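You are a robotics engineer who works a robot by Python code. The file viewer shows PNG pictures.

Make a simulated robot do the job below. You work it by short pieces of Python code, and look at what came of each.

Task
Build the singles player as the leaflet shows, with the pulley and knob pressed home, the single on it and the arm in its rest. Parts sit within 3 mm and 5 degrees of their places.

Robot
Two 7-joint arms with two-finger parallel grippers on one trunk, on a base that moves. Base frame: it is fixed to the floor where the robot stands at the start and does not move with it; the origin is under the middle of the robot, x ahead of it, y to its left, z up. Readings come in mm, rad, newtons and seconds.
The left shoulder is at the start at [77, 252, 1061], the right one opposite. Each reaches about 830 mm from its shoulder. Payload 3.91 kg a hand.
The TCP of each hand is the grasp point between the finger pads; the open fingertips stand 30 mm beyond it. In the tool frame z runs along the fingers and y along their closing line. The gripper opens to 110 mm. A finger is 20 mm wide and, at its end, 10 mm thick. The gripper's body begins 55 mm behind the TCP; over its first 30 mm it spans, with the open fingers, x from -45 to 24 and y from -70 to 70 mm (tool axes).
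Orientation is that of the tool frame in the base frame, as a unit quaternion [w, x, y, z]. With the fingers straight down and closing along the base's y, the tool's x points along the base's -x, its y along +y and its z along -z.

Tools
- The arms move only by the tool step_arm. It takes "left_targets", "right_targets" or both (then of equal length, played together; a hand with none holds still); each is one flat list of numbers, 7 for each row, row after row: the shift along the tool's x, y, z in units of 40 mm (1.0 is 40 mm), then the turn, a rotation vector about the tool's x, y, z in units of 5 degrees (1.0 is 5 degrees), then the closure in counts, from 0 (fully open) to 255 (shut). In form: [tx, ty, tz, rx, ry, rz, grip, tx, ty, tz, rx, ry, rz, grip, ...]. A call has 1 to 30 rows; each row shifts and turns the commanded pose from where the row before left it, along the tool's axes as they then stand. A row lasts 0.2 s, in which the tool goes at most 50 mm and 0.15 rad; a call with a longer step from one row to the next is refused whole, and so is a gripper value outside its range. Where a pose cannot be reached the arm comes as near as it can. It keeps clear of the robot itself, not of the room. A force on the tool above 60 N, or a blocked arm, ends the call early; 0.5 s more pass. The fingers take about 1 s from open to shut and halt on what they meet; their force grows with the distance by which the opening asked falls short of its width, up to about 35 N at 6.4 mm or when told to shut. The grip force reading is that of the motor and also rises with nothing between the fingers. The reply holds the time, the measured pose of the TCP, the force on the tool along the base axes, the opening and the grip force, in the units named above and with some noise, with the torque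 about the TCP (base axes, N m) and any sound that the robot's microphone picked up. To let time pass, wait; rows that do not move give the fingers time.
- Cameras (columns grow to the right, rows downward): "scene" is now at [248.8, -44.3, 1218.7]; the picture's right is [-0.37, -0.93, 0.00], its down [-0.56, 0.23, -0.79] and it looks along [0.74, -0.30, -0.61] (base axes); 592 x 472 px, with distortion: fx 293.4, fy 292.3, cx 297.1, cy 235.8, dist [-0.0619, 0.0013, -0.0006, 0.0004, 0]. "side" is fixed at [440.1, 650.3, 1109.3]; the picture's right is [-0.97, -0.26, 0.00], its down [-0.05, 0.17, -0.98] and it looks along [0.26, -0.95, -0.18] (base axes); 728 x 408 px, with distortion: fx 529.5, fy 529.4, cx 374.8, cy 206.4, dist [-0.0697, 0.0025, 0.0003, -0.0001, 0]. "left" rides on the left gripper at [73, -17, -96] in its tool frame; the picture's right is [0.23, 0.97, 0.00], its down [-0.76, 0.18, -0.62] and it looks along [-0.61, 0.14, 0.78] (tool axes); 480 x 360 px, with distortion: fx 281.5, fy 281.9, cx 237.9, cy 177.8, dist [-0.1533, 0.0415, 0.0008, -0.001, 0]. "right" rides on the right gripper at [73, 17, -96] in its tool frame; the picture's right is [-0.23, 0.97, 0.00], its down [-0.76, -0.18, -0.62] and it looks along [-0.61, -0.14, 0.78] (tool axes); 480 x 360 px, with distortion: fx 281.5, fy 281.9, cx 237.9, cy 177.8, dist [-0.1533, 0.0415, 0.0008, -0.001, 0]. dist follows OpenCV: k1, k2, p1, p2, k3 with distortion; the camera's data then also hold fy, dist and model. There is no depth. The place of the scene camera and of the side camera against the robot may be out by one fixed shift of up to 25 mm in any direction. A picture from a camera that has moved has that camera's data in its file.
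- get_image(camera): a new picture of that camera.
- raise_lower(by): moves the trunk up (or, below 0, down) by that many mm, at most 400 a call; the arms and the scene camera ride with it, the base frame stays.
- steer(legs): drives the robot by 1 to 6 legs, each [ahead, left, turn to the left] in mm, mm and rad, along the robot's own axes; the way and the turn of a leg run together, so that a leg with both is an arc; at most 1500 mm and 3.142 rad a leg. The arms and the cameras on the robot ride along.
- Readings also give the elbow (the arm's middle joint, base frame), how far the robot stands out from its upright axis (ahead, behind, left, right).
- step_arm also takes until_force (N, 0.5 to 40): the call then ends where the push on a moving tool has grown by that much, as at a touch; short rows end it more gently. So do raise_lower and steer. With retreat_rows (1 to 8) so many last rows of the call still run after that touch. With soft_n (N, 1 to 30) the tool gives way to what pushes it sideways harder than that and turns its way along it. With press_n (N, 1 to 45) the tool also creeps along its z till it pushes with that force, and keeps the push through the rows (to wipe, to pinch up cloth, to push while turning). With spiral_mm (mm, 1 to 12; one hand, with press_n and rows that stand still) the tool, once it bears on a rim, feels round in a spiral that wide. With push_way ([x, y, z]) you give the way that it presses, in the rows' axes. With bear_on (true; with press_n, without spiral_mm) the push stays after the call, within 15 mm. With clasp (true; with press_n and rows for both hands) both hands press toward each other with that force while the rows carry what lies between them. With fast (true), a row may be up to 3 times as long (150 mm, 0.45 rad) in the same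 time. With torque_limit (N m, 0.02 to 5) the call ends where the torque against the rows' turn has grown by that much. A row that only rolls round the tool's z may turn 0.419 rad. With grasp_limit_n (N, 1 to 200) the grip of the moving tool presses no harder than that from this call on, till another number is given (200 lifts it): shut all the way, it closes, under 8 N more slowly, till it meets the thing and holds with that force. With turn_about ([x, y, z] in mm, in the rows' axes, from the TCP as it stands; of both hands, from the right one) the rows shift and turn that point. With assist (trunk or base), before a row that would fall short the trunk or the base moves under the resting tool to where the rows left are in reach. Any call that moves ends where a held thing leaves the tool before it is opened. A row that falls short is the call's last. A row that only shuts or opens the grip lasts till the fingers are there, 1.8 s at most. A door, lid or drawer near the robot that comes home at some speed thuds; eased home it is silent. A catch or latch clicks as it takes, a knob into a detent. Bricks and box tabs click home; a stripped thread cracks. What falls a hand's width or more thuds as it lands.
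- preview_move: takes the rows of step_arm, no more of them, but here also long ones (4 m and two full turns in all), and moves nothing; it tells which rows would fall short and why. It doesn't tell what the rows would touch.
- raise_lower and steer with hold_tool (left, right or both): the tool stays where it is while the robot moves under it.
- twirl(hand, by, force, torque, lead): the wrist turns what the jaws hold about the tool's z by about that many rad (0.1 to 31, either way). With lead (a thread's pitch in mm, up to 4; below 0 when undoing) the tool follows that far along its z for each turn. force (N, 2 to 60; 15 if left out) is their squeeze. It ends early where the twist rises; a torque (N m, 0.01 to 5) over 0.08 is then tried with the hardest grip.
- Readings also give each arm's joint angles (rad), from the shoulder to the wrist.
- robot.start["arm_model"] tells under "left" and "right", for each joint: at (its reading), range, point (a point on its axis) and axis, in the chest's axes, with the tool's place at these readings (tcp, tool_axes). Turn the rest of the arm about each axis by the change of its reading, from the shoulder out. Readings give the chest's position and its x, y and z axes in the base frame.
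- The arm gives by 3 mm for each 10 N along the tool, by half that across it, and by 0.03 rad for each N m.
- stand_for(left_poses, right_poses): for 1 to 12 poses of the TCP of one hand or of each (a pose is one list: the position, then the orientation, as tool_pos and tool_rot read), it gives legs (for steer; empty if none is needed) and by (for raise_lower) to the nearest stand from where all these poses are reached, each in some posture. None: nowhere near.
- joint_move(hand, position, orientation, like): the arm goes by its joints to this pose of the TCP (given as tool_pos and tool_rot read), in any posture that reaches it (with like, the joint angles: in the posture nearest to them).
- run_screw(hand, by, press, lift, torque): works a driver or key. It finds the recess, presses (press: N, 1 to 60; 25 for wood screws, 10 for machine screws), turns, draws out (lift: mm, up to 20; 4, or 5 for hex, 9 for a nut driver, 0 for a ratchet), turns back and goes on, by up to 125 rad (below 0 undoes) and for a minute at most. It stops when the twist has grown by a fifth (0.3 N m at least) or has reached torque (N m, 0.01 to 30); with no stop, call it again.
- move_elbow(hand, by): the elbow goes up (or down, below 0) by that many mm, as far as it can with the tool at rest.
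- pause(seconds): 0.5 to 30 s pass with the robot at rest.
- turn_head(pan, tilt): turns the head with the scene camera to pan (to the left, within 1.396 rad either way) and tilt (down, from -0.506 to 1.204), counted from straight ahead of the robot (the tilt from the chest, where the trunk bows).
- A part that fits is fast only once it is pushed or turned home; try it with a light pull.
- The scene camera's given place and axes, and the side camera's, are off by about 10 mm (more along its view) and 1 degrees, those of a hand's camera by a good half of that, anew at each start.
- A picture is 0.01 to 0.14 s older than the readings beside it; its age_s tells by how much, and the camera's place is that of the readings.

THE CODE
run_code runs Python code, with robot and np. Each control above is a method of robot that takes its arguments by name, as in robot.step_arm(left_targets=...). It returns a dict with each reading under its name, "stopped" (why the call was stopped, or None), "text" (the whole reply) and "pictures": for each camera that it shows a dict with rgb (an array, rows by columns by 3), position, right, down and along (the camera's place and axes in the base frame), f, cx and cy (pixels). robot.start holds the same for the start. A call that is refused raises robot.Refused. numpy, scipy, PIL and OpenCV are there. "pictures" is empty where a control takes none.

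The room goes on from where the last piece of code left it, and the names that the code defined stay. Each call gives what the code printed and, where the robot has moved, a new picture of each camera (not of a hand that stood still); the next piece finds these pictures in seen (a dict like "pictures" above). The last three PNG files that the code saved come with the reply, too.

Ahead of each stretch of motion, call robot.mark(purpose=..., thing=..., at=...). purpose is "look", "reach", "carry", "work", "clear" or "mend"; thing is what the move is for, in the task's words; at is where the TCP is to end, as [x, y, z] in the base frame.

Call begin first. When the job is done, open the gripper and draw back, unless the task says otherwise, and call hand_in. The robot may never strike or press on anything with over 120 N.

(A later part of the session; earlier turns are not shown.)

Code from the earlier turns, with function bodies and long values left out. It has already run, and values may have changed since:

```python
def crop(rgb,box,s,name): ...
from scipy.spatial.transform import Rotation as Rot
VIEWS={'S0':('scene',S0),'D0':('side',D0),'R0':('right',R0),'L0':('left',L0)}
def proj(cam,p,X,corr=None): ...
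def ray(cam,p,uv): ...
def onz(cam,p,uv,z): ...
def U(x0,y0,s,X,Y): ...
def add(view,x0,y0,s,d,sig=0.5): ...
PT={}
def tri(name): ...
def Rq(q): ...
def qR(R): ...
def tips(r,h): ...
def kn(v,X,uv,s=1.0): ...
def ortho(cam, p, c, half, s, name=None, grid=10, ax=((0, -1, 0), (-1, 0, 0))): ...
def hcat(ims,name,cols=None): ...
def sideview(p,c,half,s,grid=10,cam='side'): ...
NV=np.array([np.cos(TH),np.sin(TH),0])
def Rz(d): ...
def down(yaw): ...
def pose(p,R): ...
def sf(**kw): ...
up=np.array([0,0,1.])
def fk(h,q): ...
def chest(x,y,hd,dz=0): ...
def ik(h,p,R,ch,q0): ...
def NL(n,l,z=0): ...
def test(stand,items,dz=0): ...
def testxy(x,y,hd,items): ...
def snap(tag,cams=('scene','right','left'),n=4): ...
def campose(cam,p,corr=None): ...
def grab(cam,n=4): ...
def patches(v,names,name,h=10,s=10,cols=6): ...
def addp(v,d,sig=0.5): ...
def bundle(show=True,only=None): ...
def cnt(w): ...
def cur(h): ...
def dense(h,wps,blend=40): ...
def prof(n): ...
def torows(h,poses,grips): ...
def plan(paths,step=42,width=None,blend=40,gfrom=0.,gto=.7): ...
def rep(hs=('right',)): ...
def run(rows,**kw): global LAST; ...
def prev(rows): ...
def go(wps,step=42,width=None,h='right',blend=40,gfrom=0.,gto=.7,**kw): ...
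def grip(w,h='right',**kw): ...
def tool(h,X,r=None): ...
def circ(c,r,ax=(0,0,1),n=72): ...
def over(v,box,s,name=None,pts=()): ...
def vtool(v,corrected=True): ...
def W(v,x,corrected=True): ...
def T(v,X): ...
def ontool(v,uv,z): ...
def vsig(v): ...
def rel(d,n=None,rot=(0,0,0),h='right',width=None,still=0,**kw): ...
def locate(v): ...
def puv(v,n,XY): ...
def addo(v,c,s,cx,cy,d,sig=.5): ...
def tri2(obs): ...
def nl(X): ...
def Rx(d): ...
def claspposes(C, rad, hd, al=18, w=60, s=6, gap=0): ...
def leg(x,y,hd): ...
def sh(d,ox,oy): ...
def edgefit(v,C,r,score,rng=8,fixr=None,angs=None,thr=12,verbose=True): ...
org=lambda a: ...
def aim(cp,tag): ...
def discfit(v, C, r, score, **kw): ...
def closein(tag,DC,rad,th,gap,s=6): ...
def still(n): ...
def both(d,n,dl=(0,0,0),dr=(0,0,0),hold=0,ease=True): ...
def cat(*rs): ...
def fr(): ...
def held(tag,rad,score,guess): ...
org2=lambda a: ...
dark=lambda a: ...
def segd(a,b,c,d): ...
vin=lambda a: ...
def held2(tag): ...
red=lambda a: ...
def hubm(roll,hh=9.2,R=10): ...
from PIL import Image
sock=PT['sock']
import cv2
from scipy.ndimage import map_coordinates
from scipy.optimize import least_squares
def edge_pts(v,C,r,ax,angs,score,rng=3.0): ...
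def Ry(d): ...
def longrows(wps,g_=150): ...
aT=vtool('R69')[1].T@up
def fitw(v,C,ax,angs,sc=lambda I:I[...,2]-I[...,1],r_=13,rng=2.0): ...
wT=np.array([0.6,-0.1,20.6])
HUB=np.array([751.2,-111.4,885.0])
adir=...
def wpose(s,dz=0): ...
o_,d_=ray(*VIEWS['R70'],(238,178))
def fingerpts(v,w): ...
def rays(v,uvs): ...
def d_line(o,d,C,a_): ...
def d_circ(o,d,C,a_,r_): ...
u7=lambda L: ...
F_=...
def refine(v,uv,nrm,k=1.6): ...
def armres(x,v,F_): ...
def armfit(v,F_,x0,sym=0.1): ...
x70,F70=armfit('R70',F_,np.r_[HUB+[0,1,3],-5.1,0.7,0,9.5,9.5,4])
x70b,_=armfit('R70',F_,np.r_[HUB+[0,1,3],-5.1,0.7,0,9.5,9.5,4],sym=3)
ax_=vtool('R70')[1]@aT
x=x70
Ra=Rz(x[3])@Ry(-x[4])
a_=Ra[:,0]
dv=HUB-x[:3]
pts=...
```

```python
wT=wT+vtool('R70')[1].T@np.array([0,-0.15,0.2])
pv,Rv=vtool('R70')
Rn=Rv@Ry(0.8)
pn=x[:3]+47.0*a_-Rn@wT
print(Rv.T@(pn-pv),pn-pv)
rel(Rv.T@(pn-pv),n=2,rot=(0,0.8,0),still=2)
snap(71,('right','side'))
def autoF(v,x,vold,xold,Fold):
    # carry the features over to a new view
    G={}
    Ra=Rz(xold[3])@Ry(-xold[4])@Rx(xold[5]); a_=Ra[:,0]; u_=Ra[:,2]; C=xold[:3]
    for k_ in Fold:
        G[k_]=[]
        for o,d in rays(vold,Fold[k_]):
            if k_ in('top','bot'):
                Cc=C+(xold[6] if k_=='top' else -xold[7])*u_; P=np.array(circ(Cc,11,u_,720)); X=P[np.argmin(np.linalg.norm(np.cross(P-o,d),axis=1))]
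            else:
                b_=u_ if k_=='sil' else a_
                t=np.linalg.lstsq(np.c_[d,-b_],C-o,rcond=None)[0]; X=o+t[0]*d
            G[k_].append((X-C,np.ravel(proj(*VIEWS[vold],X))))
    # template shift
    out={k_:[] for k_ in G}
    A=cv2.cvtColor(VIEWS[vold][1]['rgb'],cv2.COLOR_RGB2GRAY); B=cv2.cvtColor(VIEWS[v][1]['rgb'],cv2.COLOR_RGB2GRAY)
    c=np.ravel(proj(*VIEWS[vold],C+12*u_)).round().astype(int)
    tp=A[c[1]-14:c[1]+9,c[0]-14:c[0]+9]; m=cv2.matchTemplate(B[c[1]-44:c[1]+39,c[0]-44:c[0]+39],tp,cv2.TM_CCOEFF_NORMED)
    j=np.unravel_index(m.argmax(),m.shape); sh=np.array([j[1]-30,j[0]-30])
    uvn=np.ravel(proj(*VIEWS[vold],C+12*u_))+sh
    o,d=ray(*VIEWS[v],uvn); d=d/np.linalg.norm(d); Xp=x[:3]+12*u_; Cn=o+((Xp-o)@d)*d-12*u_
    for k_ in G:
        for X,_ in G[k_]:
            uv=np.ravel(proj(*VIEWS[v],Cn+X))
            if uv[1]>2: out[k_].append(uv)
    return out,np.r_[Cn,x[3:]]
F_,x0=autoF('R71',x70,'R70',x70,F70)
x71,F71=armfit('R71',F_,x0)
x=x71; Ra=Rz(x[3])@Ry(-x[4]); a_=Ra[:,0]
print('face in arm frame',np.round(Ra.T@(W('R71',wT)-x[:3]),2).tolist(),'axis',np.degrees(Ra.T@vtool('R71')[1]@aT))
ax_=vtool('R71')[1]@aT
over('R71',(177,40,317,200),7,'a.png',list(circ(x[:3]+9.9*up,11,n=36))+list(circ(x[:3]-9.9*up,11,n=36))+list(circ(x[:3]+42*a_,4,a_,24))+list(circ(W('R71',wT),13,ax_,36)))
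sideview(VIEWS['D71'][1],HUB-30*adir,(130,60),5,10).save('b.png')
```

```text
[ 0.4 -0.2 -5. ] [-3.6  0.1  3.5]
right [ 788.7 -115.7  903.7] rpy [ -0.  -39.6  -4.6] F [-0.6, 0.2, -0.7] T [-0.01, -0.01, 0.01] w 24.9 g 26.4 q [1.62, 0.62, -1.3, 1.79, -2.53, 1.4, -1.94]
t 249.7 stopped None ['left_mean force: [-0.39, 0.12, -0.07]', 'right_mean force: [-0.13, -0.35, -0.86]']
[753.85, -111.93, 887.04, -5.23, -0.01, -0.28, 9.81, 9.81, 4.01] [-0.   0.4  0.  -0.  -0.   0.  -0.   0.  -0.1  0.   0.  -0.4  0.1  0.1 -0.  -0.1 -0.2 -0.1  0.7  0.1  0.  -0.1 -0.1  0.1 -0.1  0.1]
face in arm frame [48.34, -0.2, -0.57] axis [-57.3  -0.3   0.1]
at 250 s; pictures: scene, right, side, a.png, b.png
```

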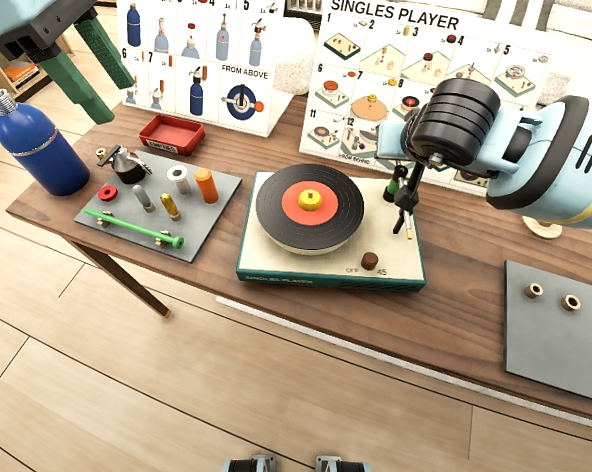

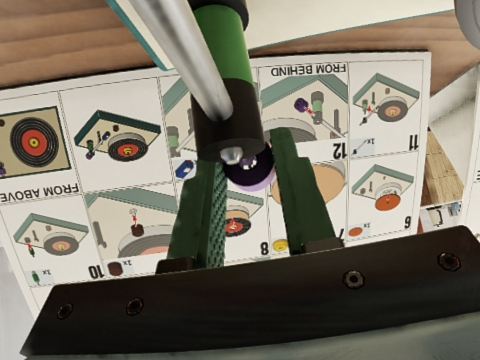

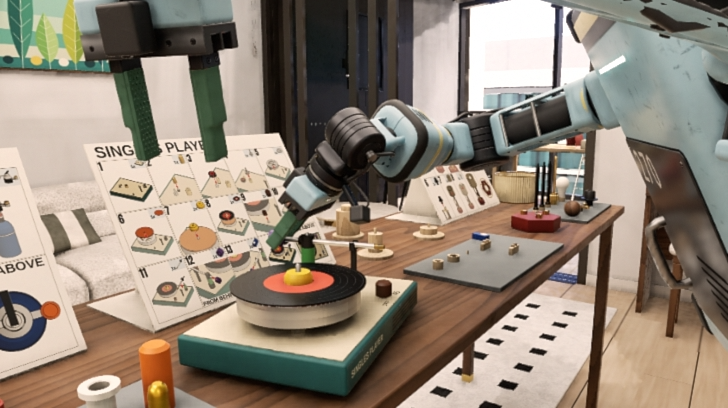

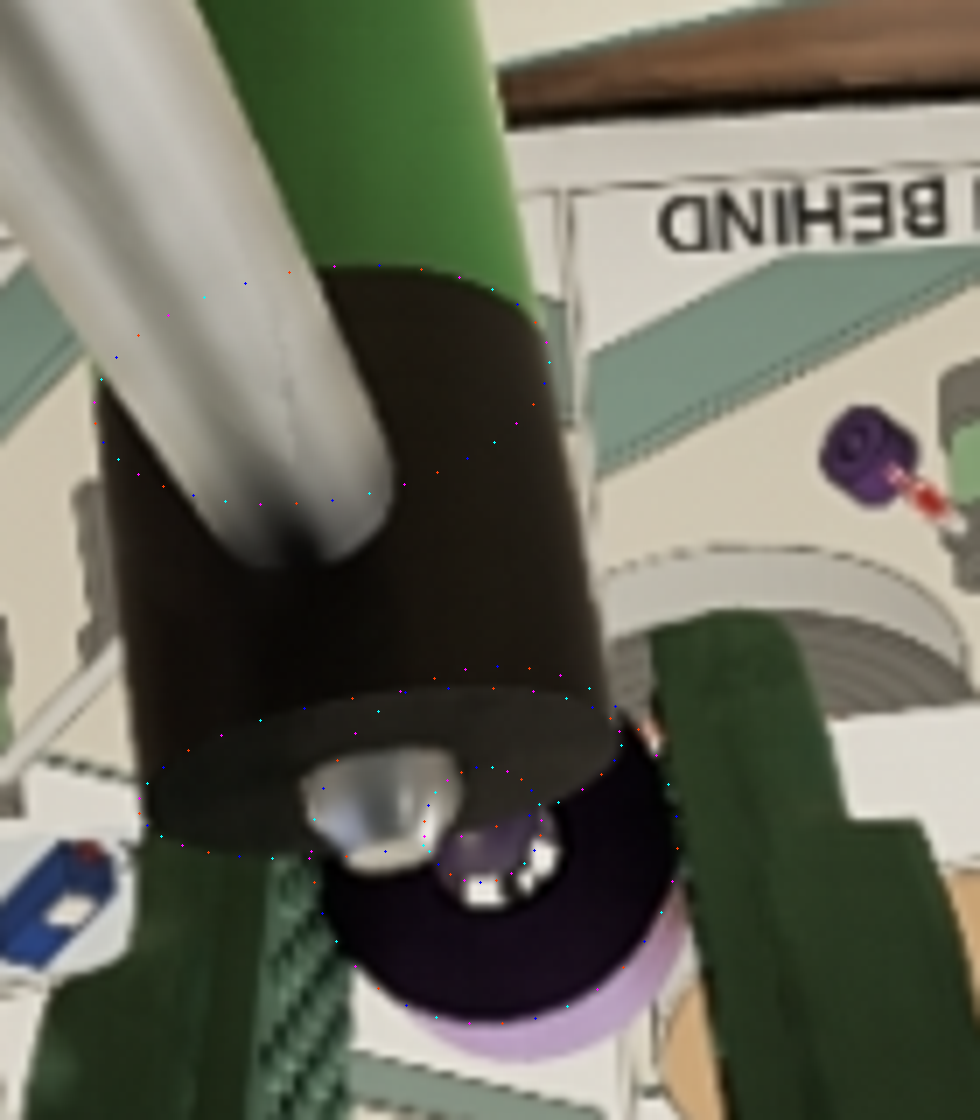

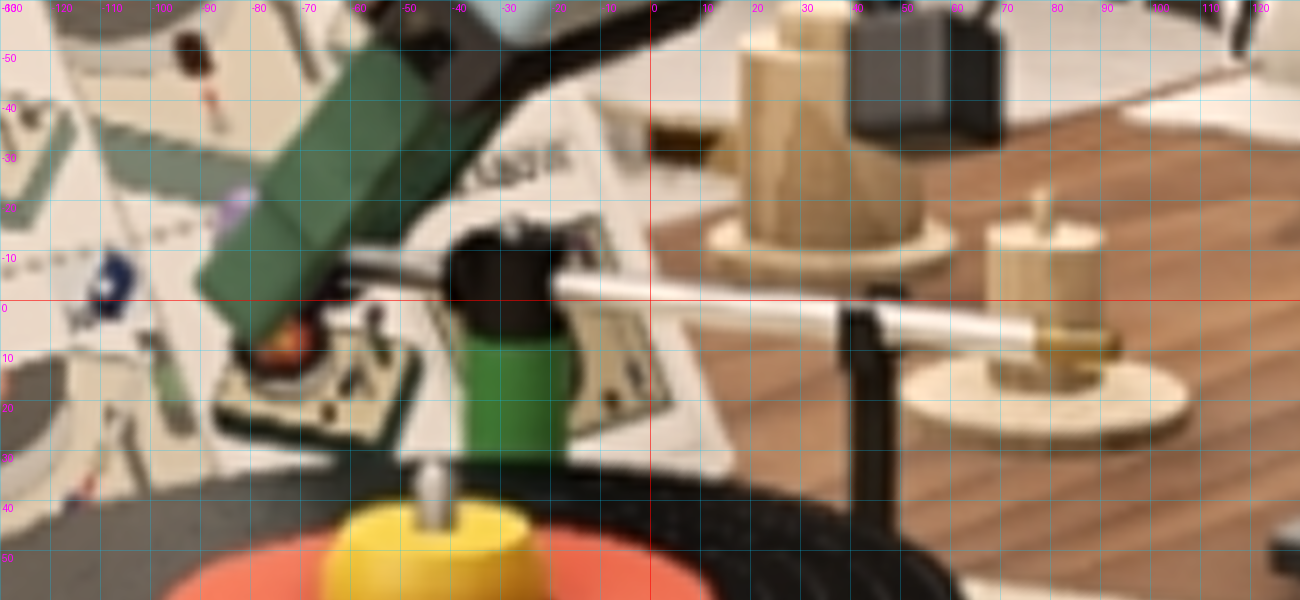

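```python
pv,Rv=vtool('R71')
dz=Rv.T@(-a_)
d0=Rv.T@(Ra@np.array([-1.5,0.2,0.45]))
rows=[[*(d0/40),0,0,0,255]]
for s_ in [1.5,1.5,1.5,2,2,3,3,3,3,3,2,2,1.5,1.5,1.5,1.2,1.2,1.2]:
    rows.append([*(dz*s_/40),0,0,0,255])
LAST=robot.step_arm(right_targets=[float(q) for row in rows for q in row],until_force=3.5)
rep()
snap(72,('right','side','scene'))
VIEWS['S72'][1]['_v']=VIEWS['S46'][1]['_v']
print('face in arm frame',np.round(Ra.T@(W('R72',wT)-x[:3]),2).tolist())
over('R72',(177,40,317,200),7,'a.png',list(circ(x[:3]+9.9*up,11,n=36))+list(circ(x[:3]-9.9*up,11,n=36)))
sideview(VIEWS['D72'][1],HUB-30*adir,(130,60),5,10).save('b.png')
```

```text
right [ 753.6 -111.3  904.8] rpy [ -0.1 -39.7  -4.7] F [2.6, -0.1, 0.3] T [-0.01, -0.03, -0.01] w 24.9 g 26.7 q [1.6, 0.66, -1.31, 1.94, -2.56, 1.47, -1.87]
t 253.8 stopped None []
face in arm frame [10.56, 0.51, 1.33]
at 254 s; pictures: scene, right, side, a.png, b.png
```

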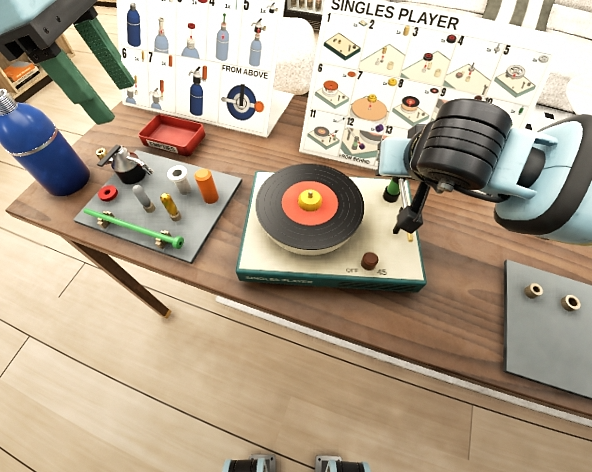

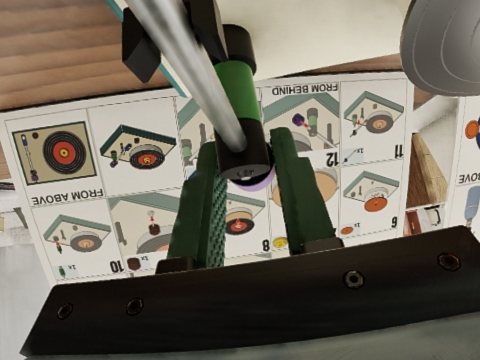

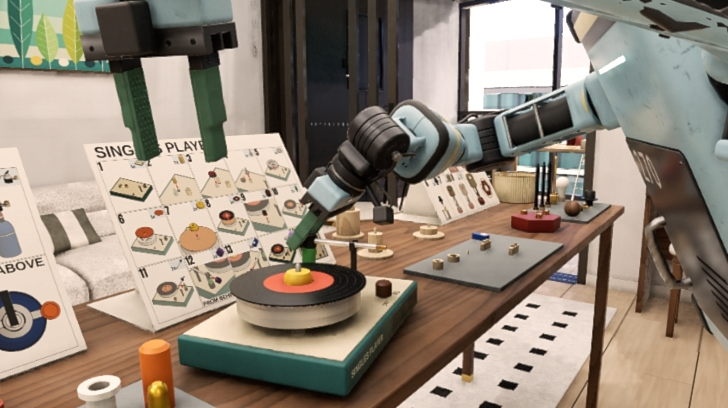

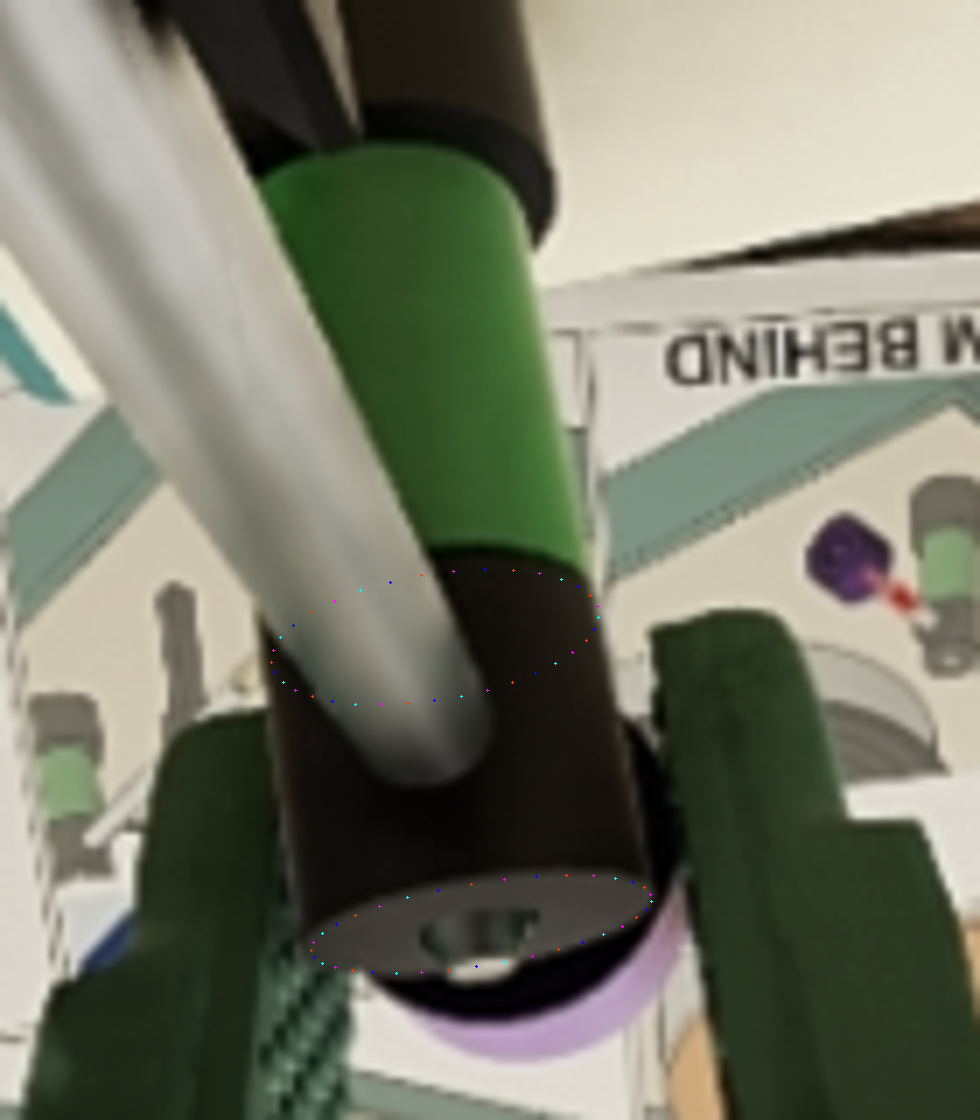

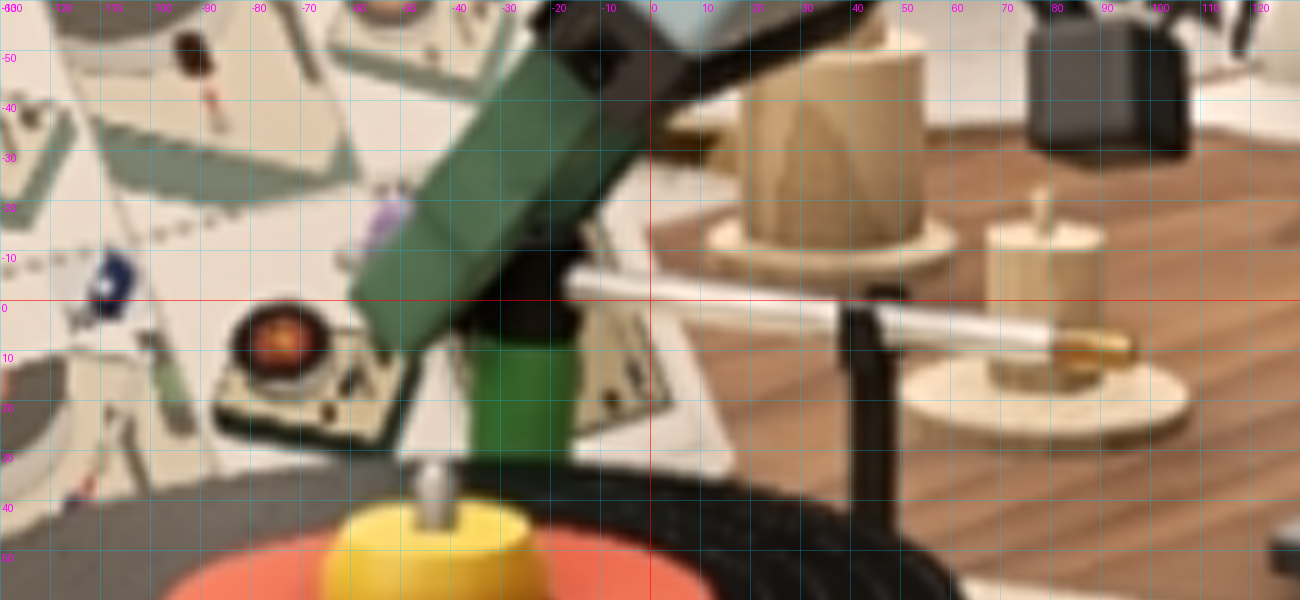

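```python
p0,R0=cur('right')
robot.mark(purpose='clear',thing='counterweight',at=(p0-45*R0[:,2]+15*up).tolist())
grip(40)
snap(73,('right','side'))
over('R73',(177,40,317,200),7,'a.png')
sideview(VIEWS['D73'][1],HUB-30*adir,(130,60),5,10).save('b.png')
cB=(PT['cBL']+PT['cBR'])/2; cF=(PT['cFL']+PT['cFR'])/2; cdir=(cB-cF); cdir[2]=0; cdir/=np.linalg.norm(cdir); clat=np.cross(up,cdir)
ims=[]
for v,(cam,pic) in VIEWS.items():
    try:
        uv=np.ravel(proj(cam,pic,cB)); o_,_=ray(cam,pic,uv); dd=o_-cB
        if cam=='right' and 10<uv[0]<470 and 10<uv[1]<260 and np.linalg.norm(dd)<450 and dd@cdir>0.15*np.linalg.norm(dd) and np.linalg.norm(np.cross(_,dd))/np.linalg.norm(_)<3:
            print(v,uv,dd@cdir,dd)
            ims.append(ortho(cam,pic,cB-7.5*up,14,14,None,2,ax=(clat,-up)))
    except Exception as e: pass
sheet=Image.new('RGB',(392*4,392*((len(ims)+3)//4)))
for i,q in enumerate(ims): sheet.paste(q,(392*(i%4),392*(i//4)))
sheet.save('c.png')
```

```text
right [ 750.8 -111.8  903.5] rpy [ -0.1 -39.7  -4.7] F [0.1, -0.3, 0.4] T [0.02, 0.01, 0.01] w 39.9 g 0.0 q [1.6, 0.66, -1.31, 1.94, -2.56, 1.47, -1.87]
t 254.4 stopped None ['left_mean force: [0.12, -0.13, 0.33]', 'right_mean force: [0.99, 0.1, 0.0]']
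R26 [126.6  54. ] 121.01939581853222 [ 96.6 -73.  276.1]
R29 [34.2 97.4] 129.46687763276046 [114.7 -61.8 151. ]
R30 [112.9  74.3] 129.59981769977765 [114.  -63.1 256.7]
R40 [ 82.3 147.6] 169.89647265987094 [212.    7.3 271.8]
R45 [ 75.1 159.9] 170.38912197731568 [216.4  12.9 256.1]
at 255 s; pictures: scene, right, side, a.png, b.png, c.png
```

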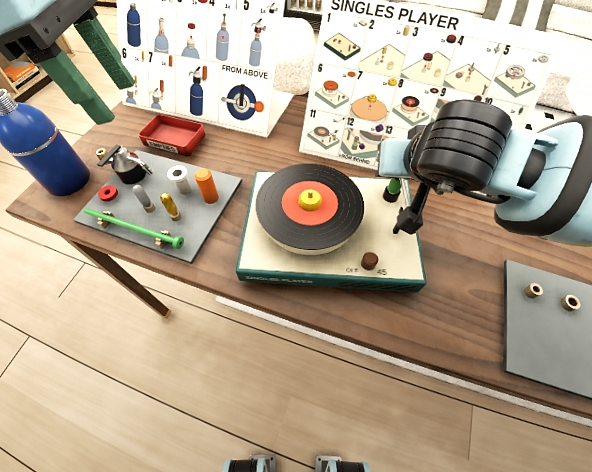

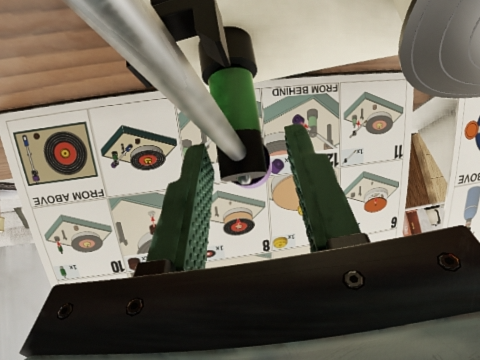

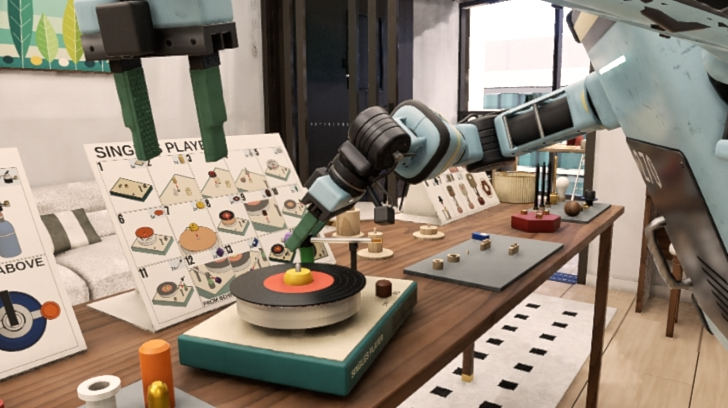

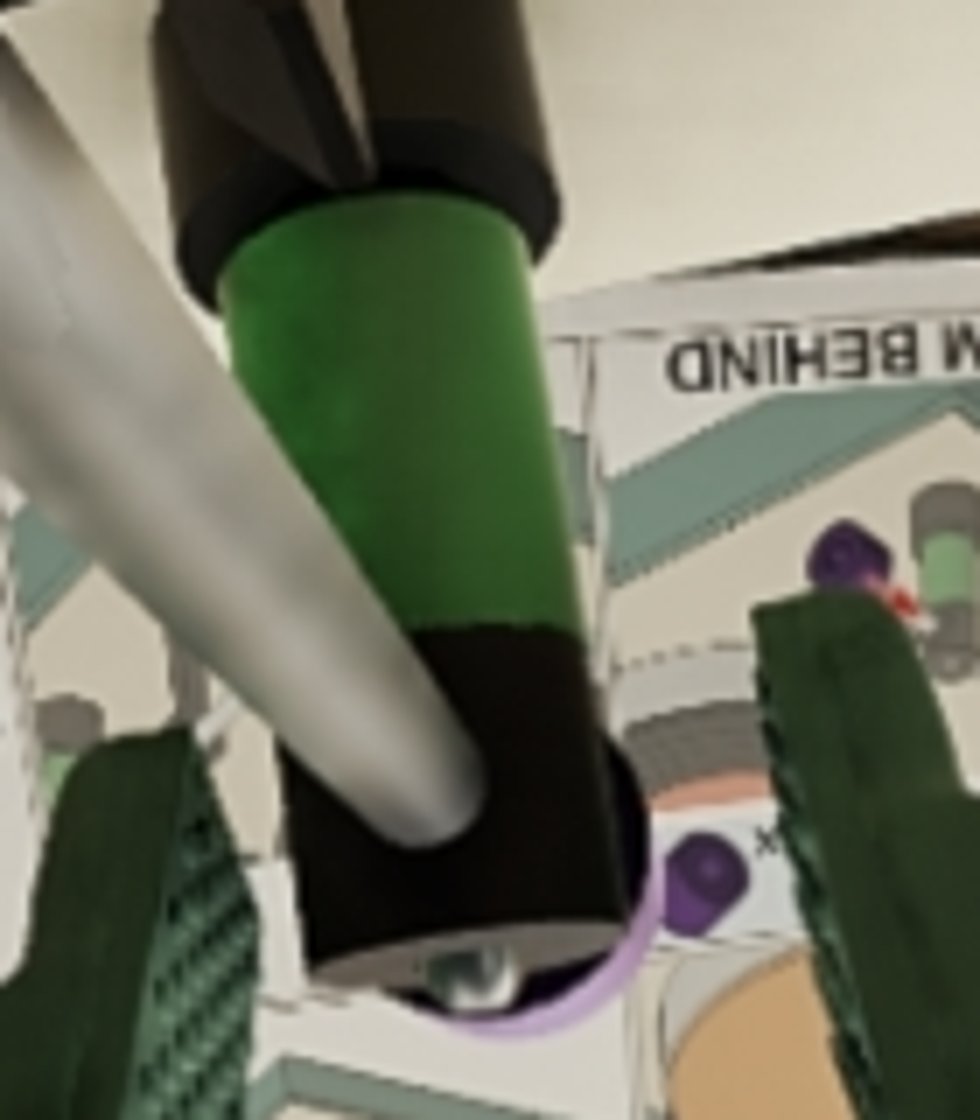

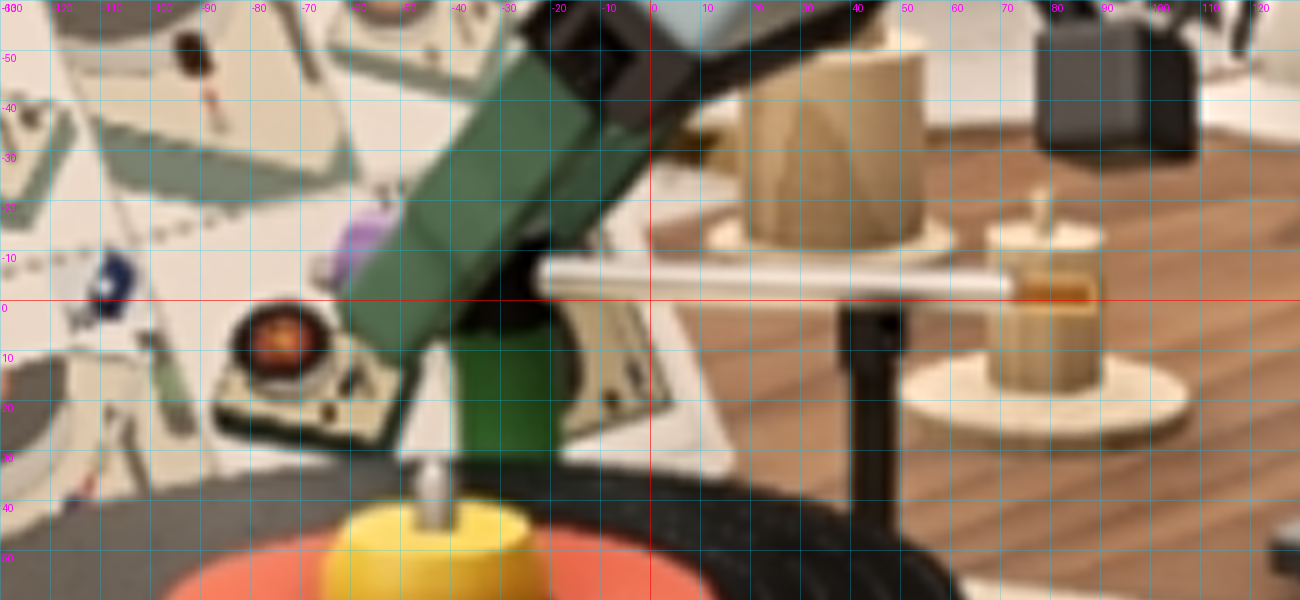

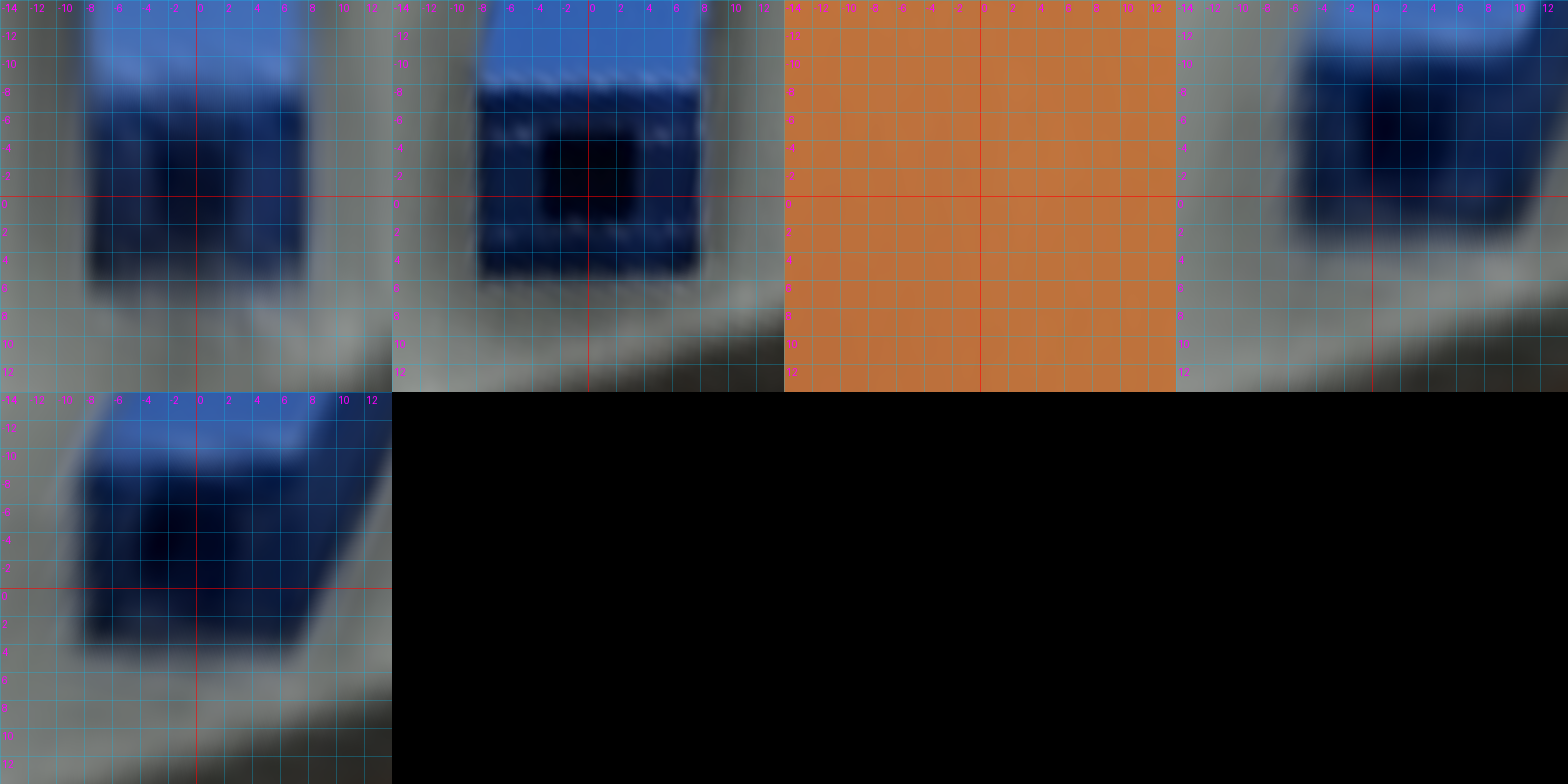

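```python
snap(74,('right','side','scene'))
VIEWS['S74'][1]['_v']=VIEWS['S46'][1]['_v']
sheet=Image.new('RGB',(1500,1000))
for i,v in enumerate(('R72','R73','R74')):
    sheet.paste(over(v,(50,0,300,210),2),(500*i,0))
sheet.paste(sideview(VIEWS['D74'][1],HUB-30*adir,(110,55),5,10),(0,430))
sheet.paste(over('S74',(380,170,440,255),6),(1110,430))
sheet.save('a.png')
over('R74',(50,0,300,210),5,'b.png')
```

```text
at 255 s; pictures: a.png, b.png
```

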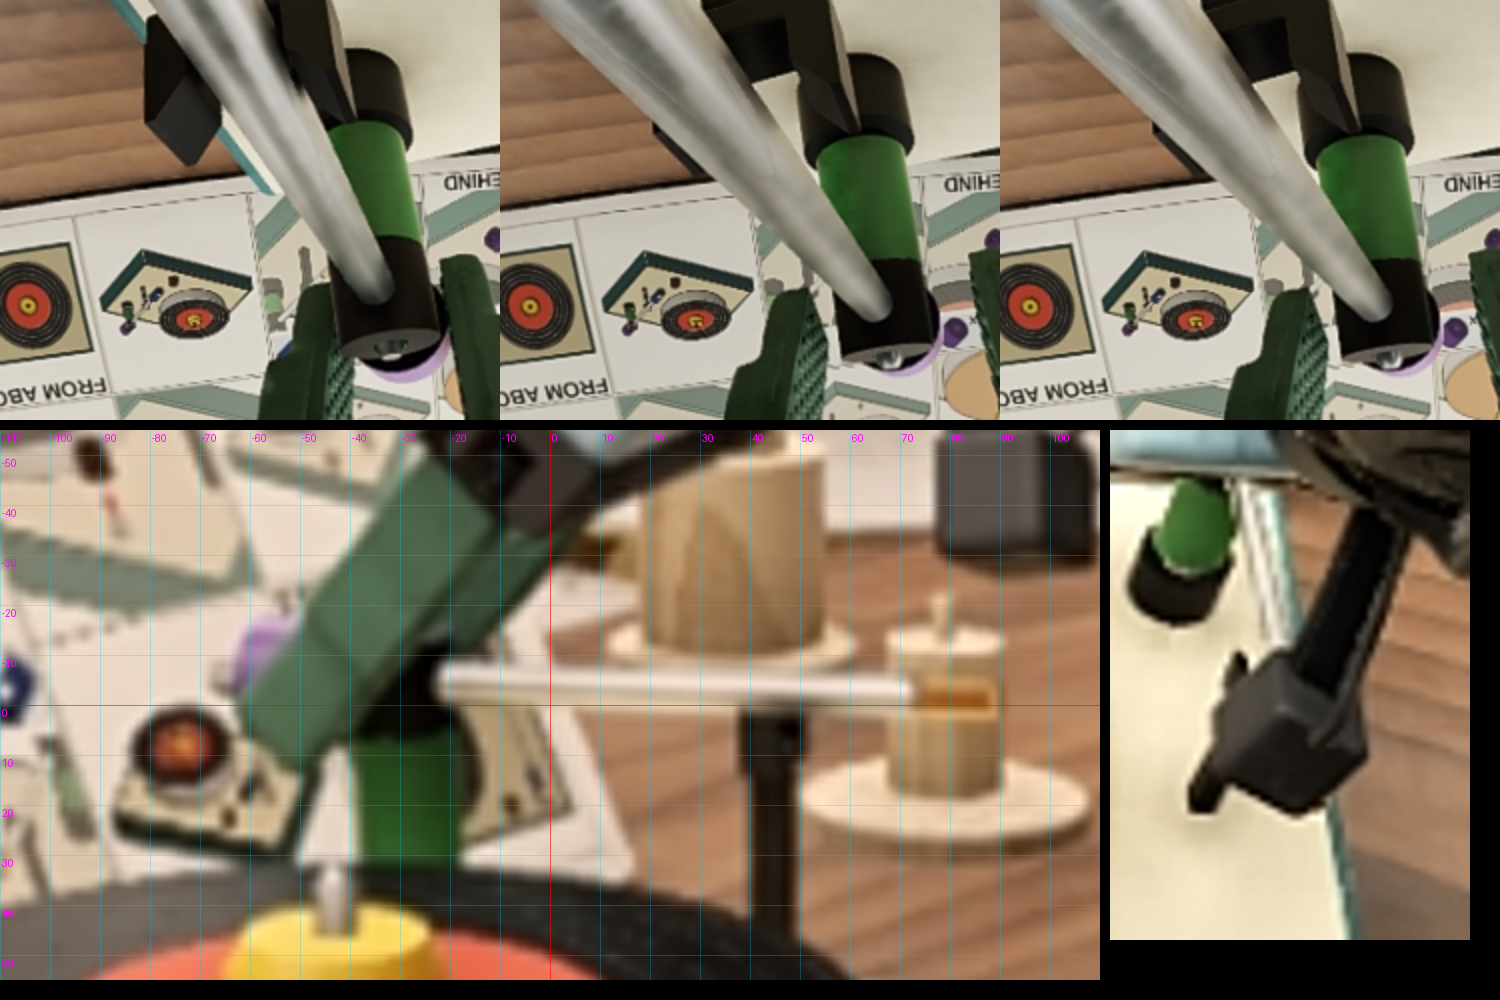

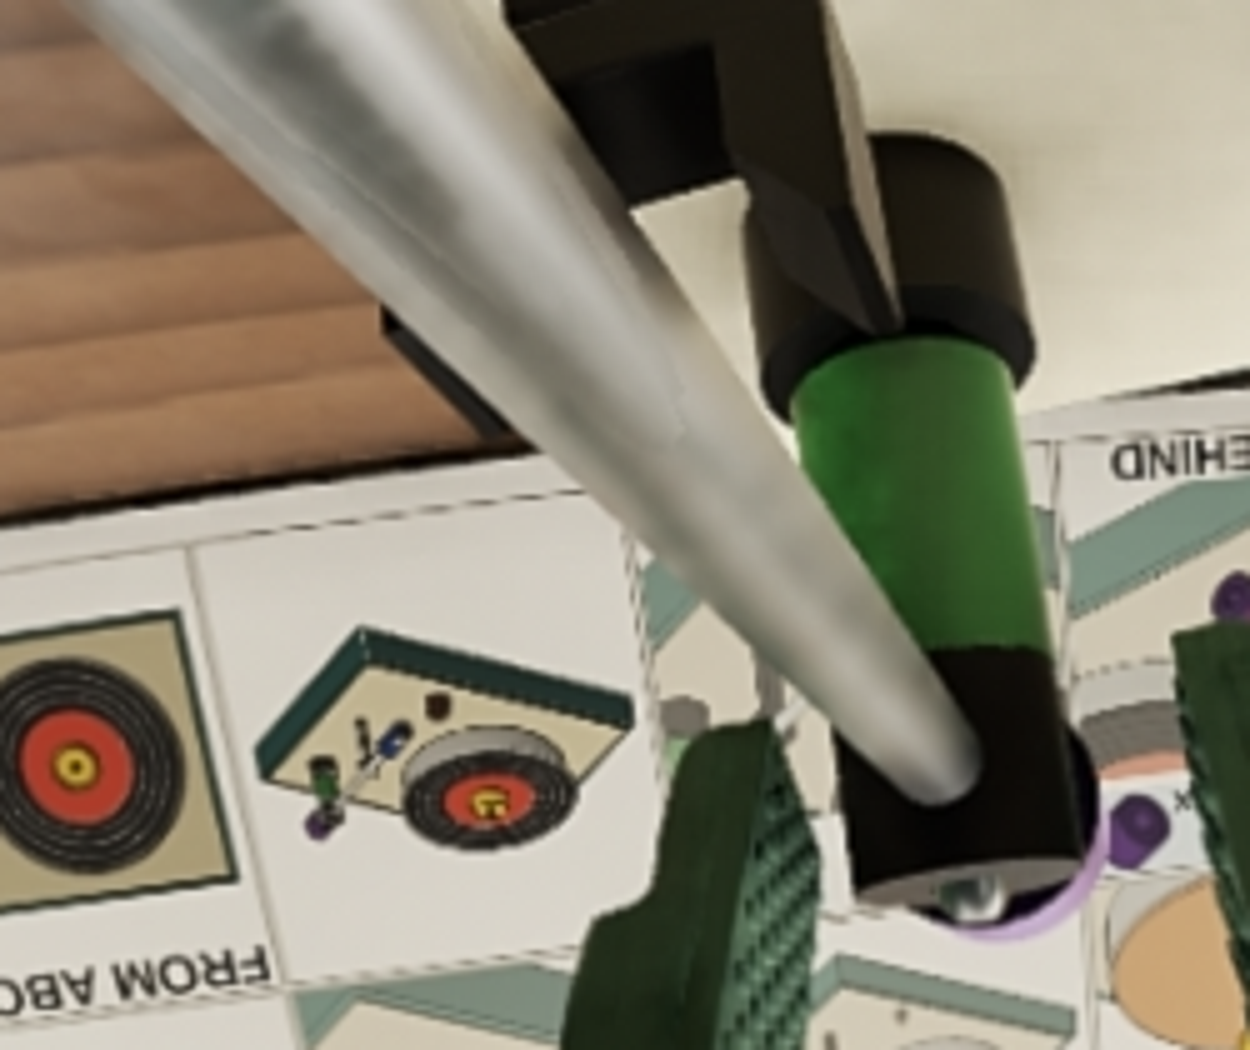

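```python
def armfit2(v,F_,x0):
    f=lambda x,F_:np.r_[armres(x,v,F_)/0.12,(x[3]-x0[3])/5,(x[4]-x0[4])/5,x[5]/3,(x[6]-9.85)/0.1,(x[7]-9.85)/0.3,(x[8]-4.02)/0.03]
    xs=x0
    for it in range(2):
        xs=least_squares(f,xs,args=(F_,),loss='soft_l1').x
        if it==0:
            G={}
            for k_ in F_:
                G[k_]=[]
                for uv in F_[k_]:
                    E={q:[] for q in F_}; E[k_]=[np.array(uv)+e for e in ([.3,0],[-.3,0],[0,.3],[0,-.3])]
                    rr_=armres(xs,v,E); n=np.array([rr_[0]-rr_[1],rr_[2]-rr_[3]]); n/=np.linalg.norm(n)
                    G[k_].append(refine(v,uv,n,2.0))
            F_=G
    print(np.round(xs,2).tolist(),np.round(armres(xs,v,F_),1)); return xs
u5=lambda L:[U(50,0,5,*q) for q in L]
F_={'top':u5([(880,885),(950,865),(1020,858),(1070,862),(857,898),(890,910)]),'bot':u5([(945,648),(1000,645),(1040,650)]),
    'sil':u5([(1055,665),(1062,715),(838,740),(855,885)]),'tube':u5([(500,15),(600,160),(700,310),(780,430),(900,610),(85,12),(200,122),(340,255),(600,500),(810,688)])}
x74=armfit2('R74',F_,np.r_[756,-112,887,-2,-3.5,0,9.85,9.85,4.02])
u7=lambda L:[U(177,40,7,*q) for q in L]
F_={'top':u7([(310,945),(400,895),(480,878),(570,868),(652,897),(350,972)]),'bot':u7([(470,563),(530,565)]),
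    'sil':u7([(592,600),(612,700),(260,640),(270,710)]),'tube':u7([(150,15),(250,180),(420,535),(5,250),(120,420),(250,600)])+[U(50,0,2,*q) for q in [(165,15),(270,10)]]}
x72=armfit2('R72',F_,np.r_[750,-112,888,-5,1,0,9.85,9.85,4.02])
x=x74; Ra=Rz(x[3])@Ry(-x[4])@Rx(x[5]); a_=Ra[:,0]
dv=HUB-x71[:3]
print('dv',dv,'plug tip',x[:3]-128*a_+dv)
pts=[x[:3]+s_*a_+dv for s_ in range(-128,45,6)]
sheet=Image.new('RGB',(1500,1000))
sheet.paste(over('D74',(280,222,400,262),12,None,pts),(0,0))
sheet.paste(over('R74',(50,0,300,210),2,None,list(circ(x[:3]+9.85*Ra[:,2],11,Ra[:,2],24))+list(circ(x[:3]-70*a_,4,a_,24))+list(circ(x[:3]-11*a_,4,a_,24))),(0,500))
sheet.save('a.png')
p0,R0=cur('right')
cC=(cB+cF)/2; CY=np.degrees(np.arctan2(cdir[1],cdir[0])); print(cC,CY)
Rc=down(CY)
wps=[(p0-45*R0[:,2]+25*up,R0),(np.array([680,-200,985.]),down(-10)@Ry(-25)),(np.array([cC[0]+10,cC[1]+25,900.]),Rc),(np.array([cC[0],cC[1],848.])-3*cdir,Rc)]
rows=plan({'right':wps},step=42,blend=25,width={'right':32},gfrom=0.4)
prev(rows)
```

```text
[757.57, -112.76, 887.32, -4.47, -4.61, 1.04, 9.81, 9.55, 4.02] [ 0.1  0.1  0.  -0.   0.   0.1 -0.1 -0.1  0.1 -0.1  0.4  0.  -0.   0.1 -0.1 -0.1  0.5 -0.1  0.   0.   0.   0.  -0. ]
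[750.58, -111.4, 887.71, -4.64, 0.28, -0.86, 9.87, 10.64, 4.03] [ 0.   0.1  0.  -0.1  0.7 -0.   0.1 -0.  -0.2 -0.1  0.  -0.3 -0.9  0.1 -0.  -0.   0.1 -0.   0.   0.1]
dv [-2.6  0.5 -2. ] plug tip [ 627.7 -102.3  895.6]
[ 507.6 -593.4  801. ] -34.7843961328176
18 rows: every row is in reach
at 255 s; pictures: scene, side, a.png
```

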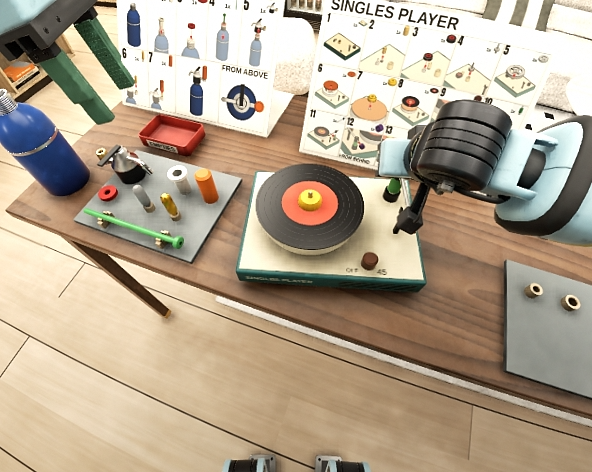

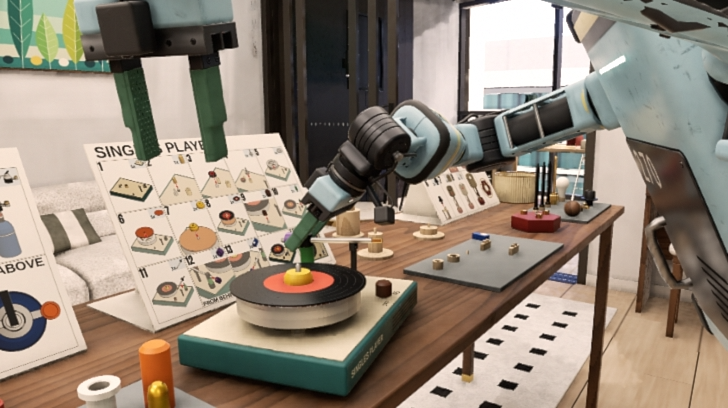

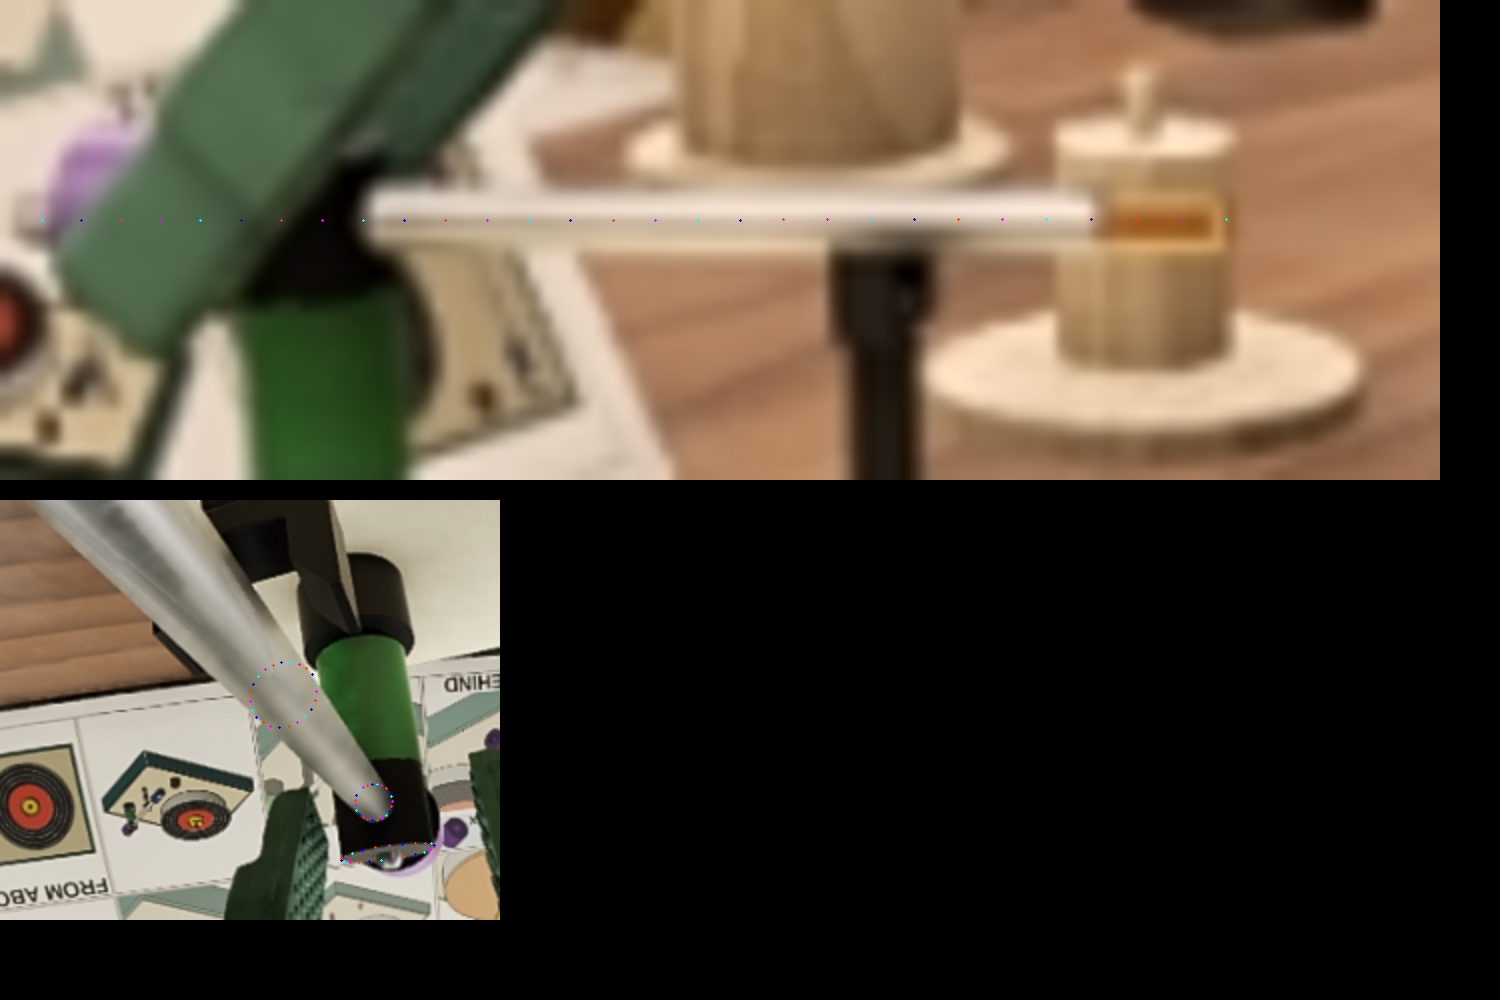

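```python
robot.mark(purpose='reach',thing='cartridge',at=[cC[0],cC[1],819.5])
r=run(rows)
robot.pause(seconds=0.5)
snap(75,('right','side','scene'))
VIEWS['S75'][1]['_v']=VIEWS['S46'][1]['_v']
patches('R75',['peg','cFL','cFR','cBL','cBR','tBR'],'a.png',12,10,3)
sheet=Image.new('RGB',(1500,1200))
pts=[x74[:3]+s_*a_+dv for s_ in range(-128,45,6)]
sheet.paste(over('D75',(275,222,395,262),12,None,pts),(0,0))
sheet.paste(over('S75',(370,145,440,245),7,None,pts),(0,490))
sheet.paste(over('R75',(177,70,317,210),5),(600,490))
sheet.save('b.png')
```

```text
right [ 505.6 -589.2  846.4] rpy [  0.1  -0.1 -34.9] F [-0.6, -0.5, -0.3] T [0.0, 0.0, 0.03] w 33.9 g 0.1 q [1.4, 1.69, -1.32, 1.58, -1.5, 1.18, -2.67]
t 258.6 stopped None []
at 261 s; pictures: scene, right, side, a.png, b.png
```

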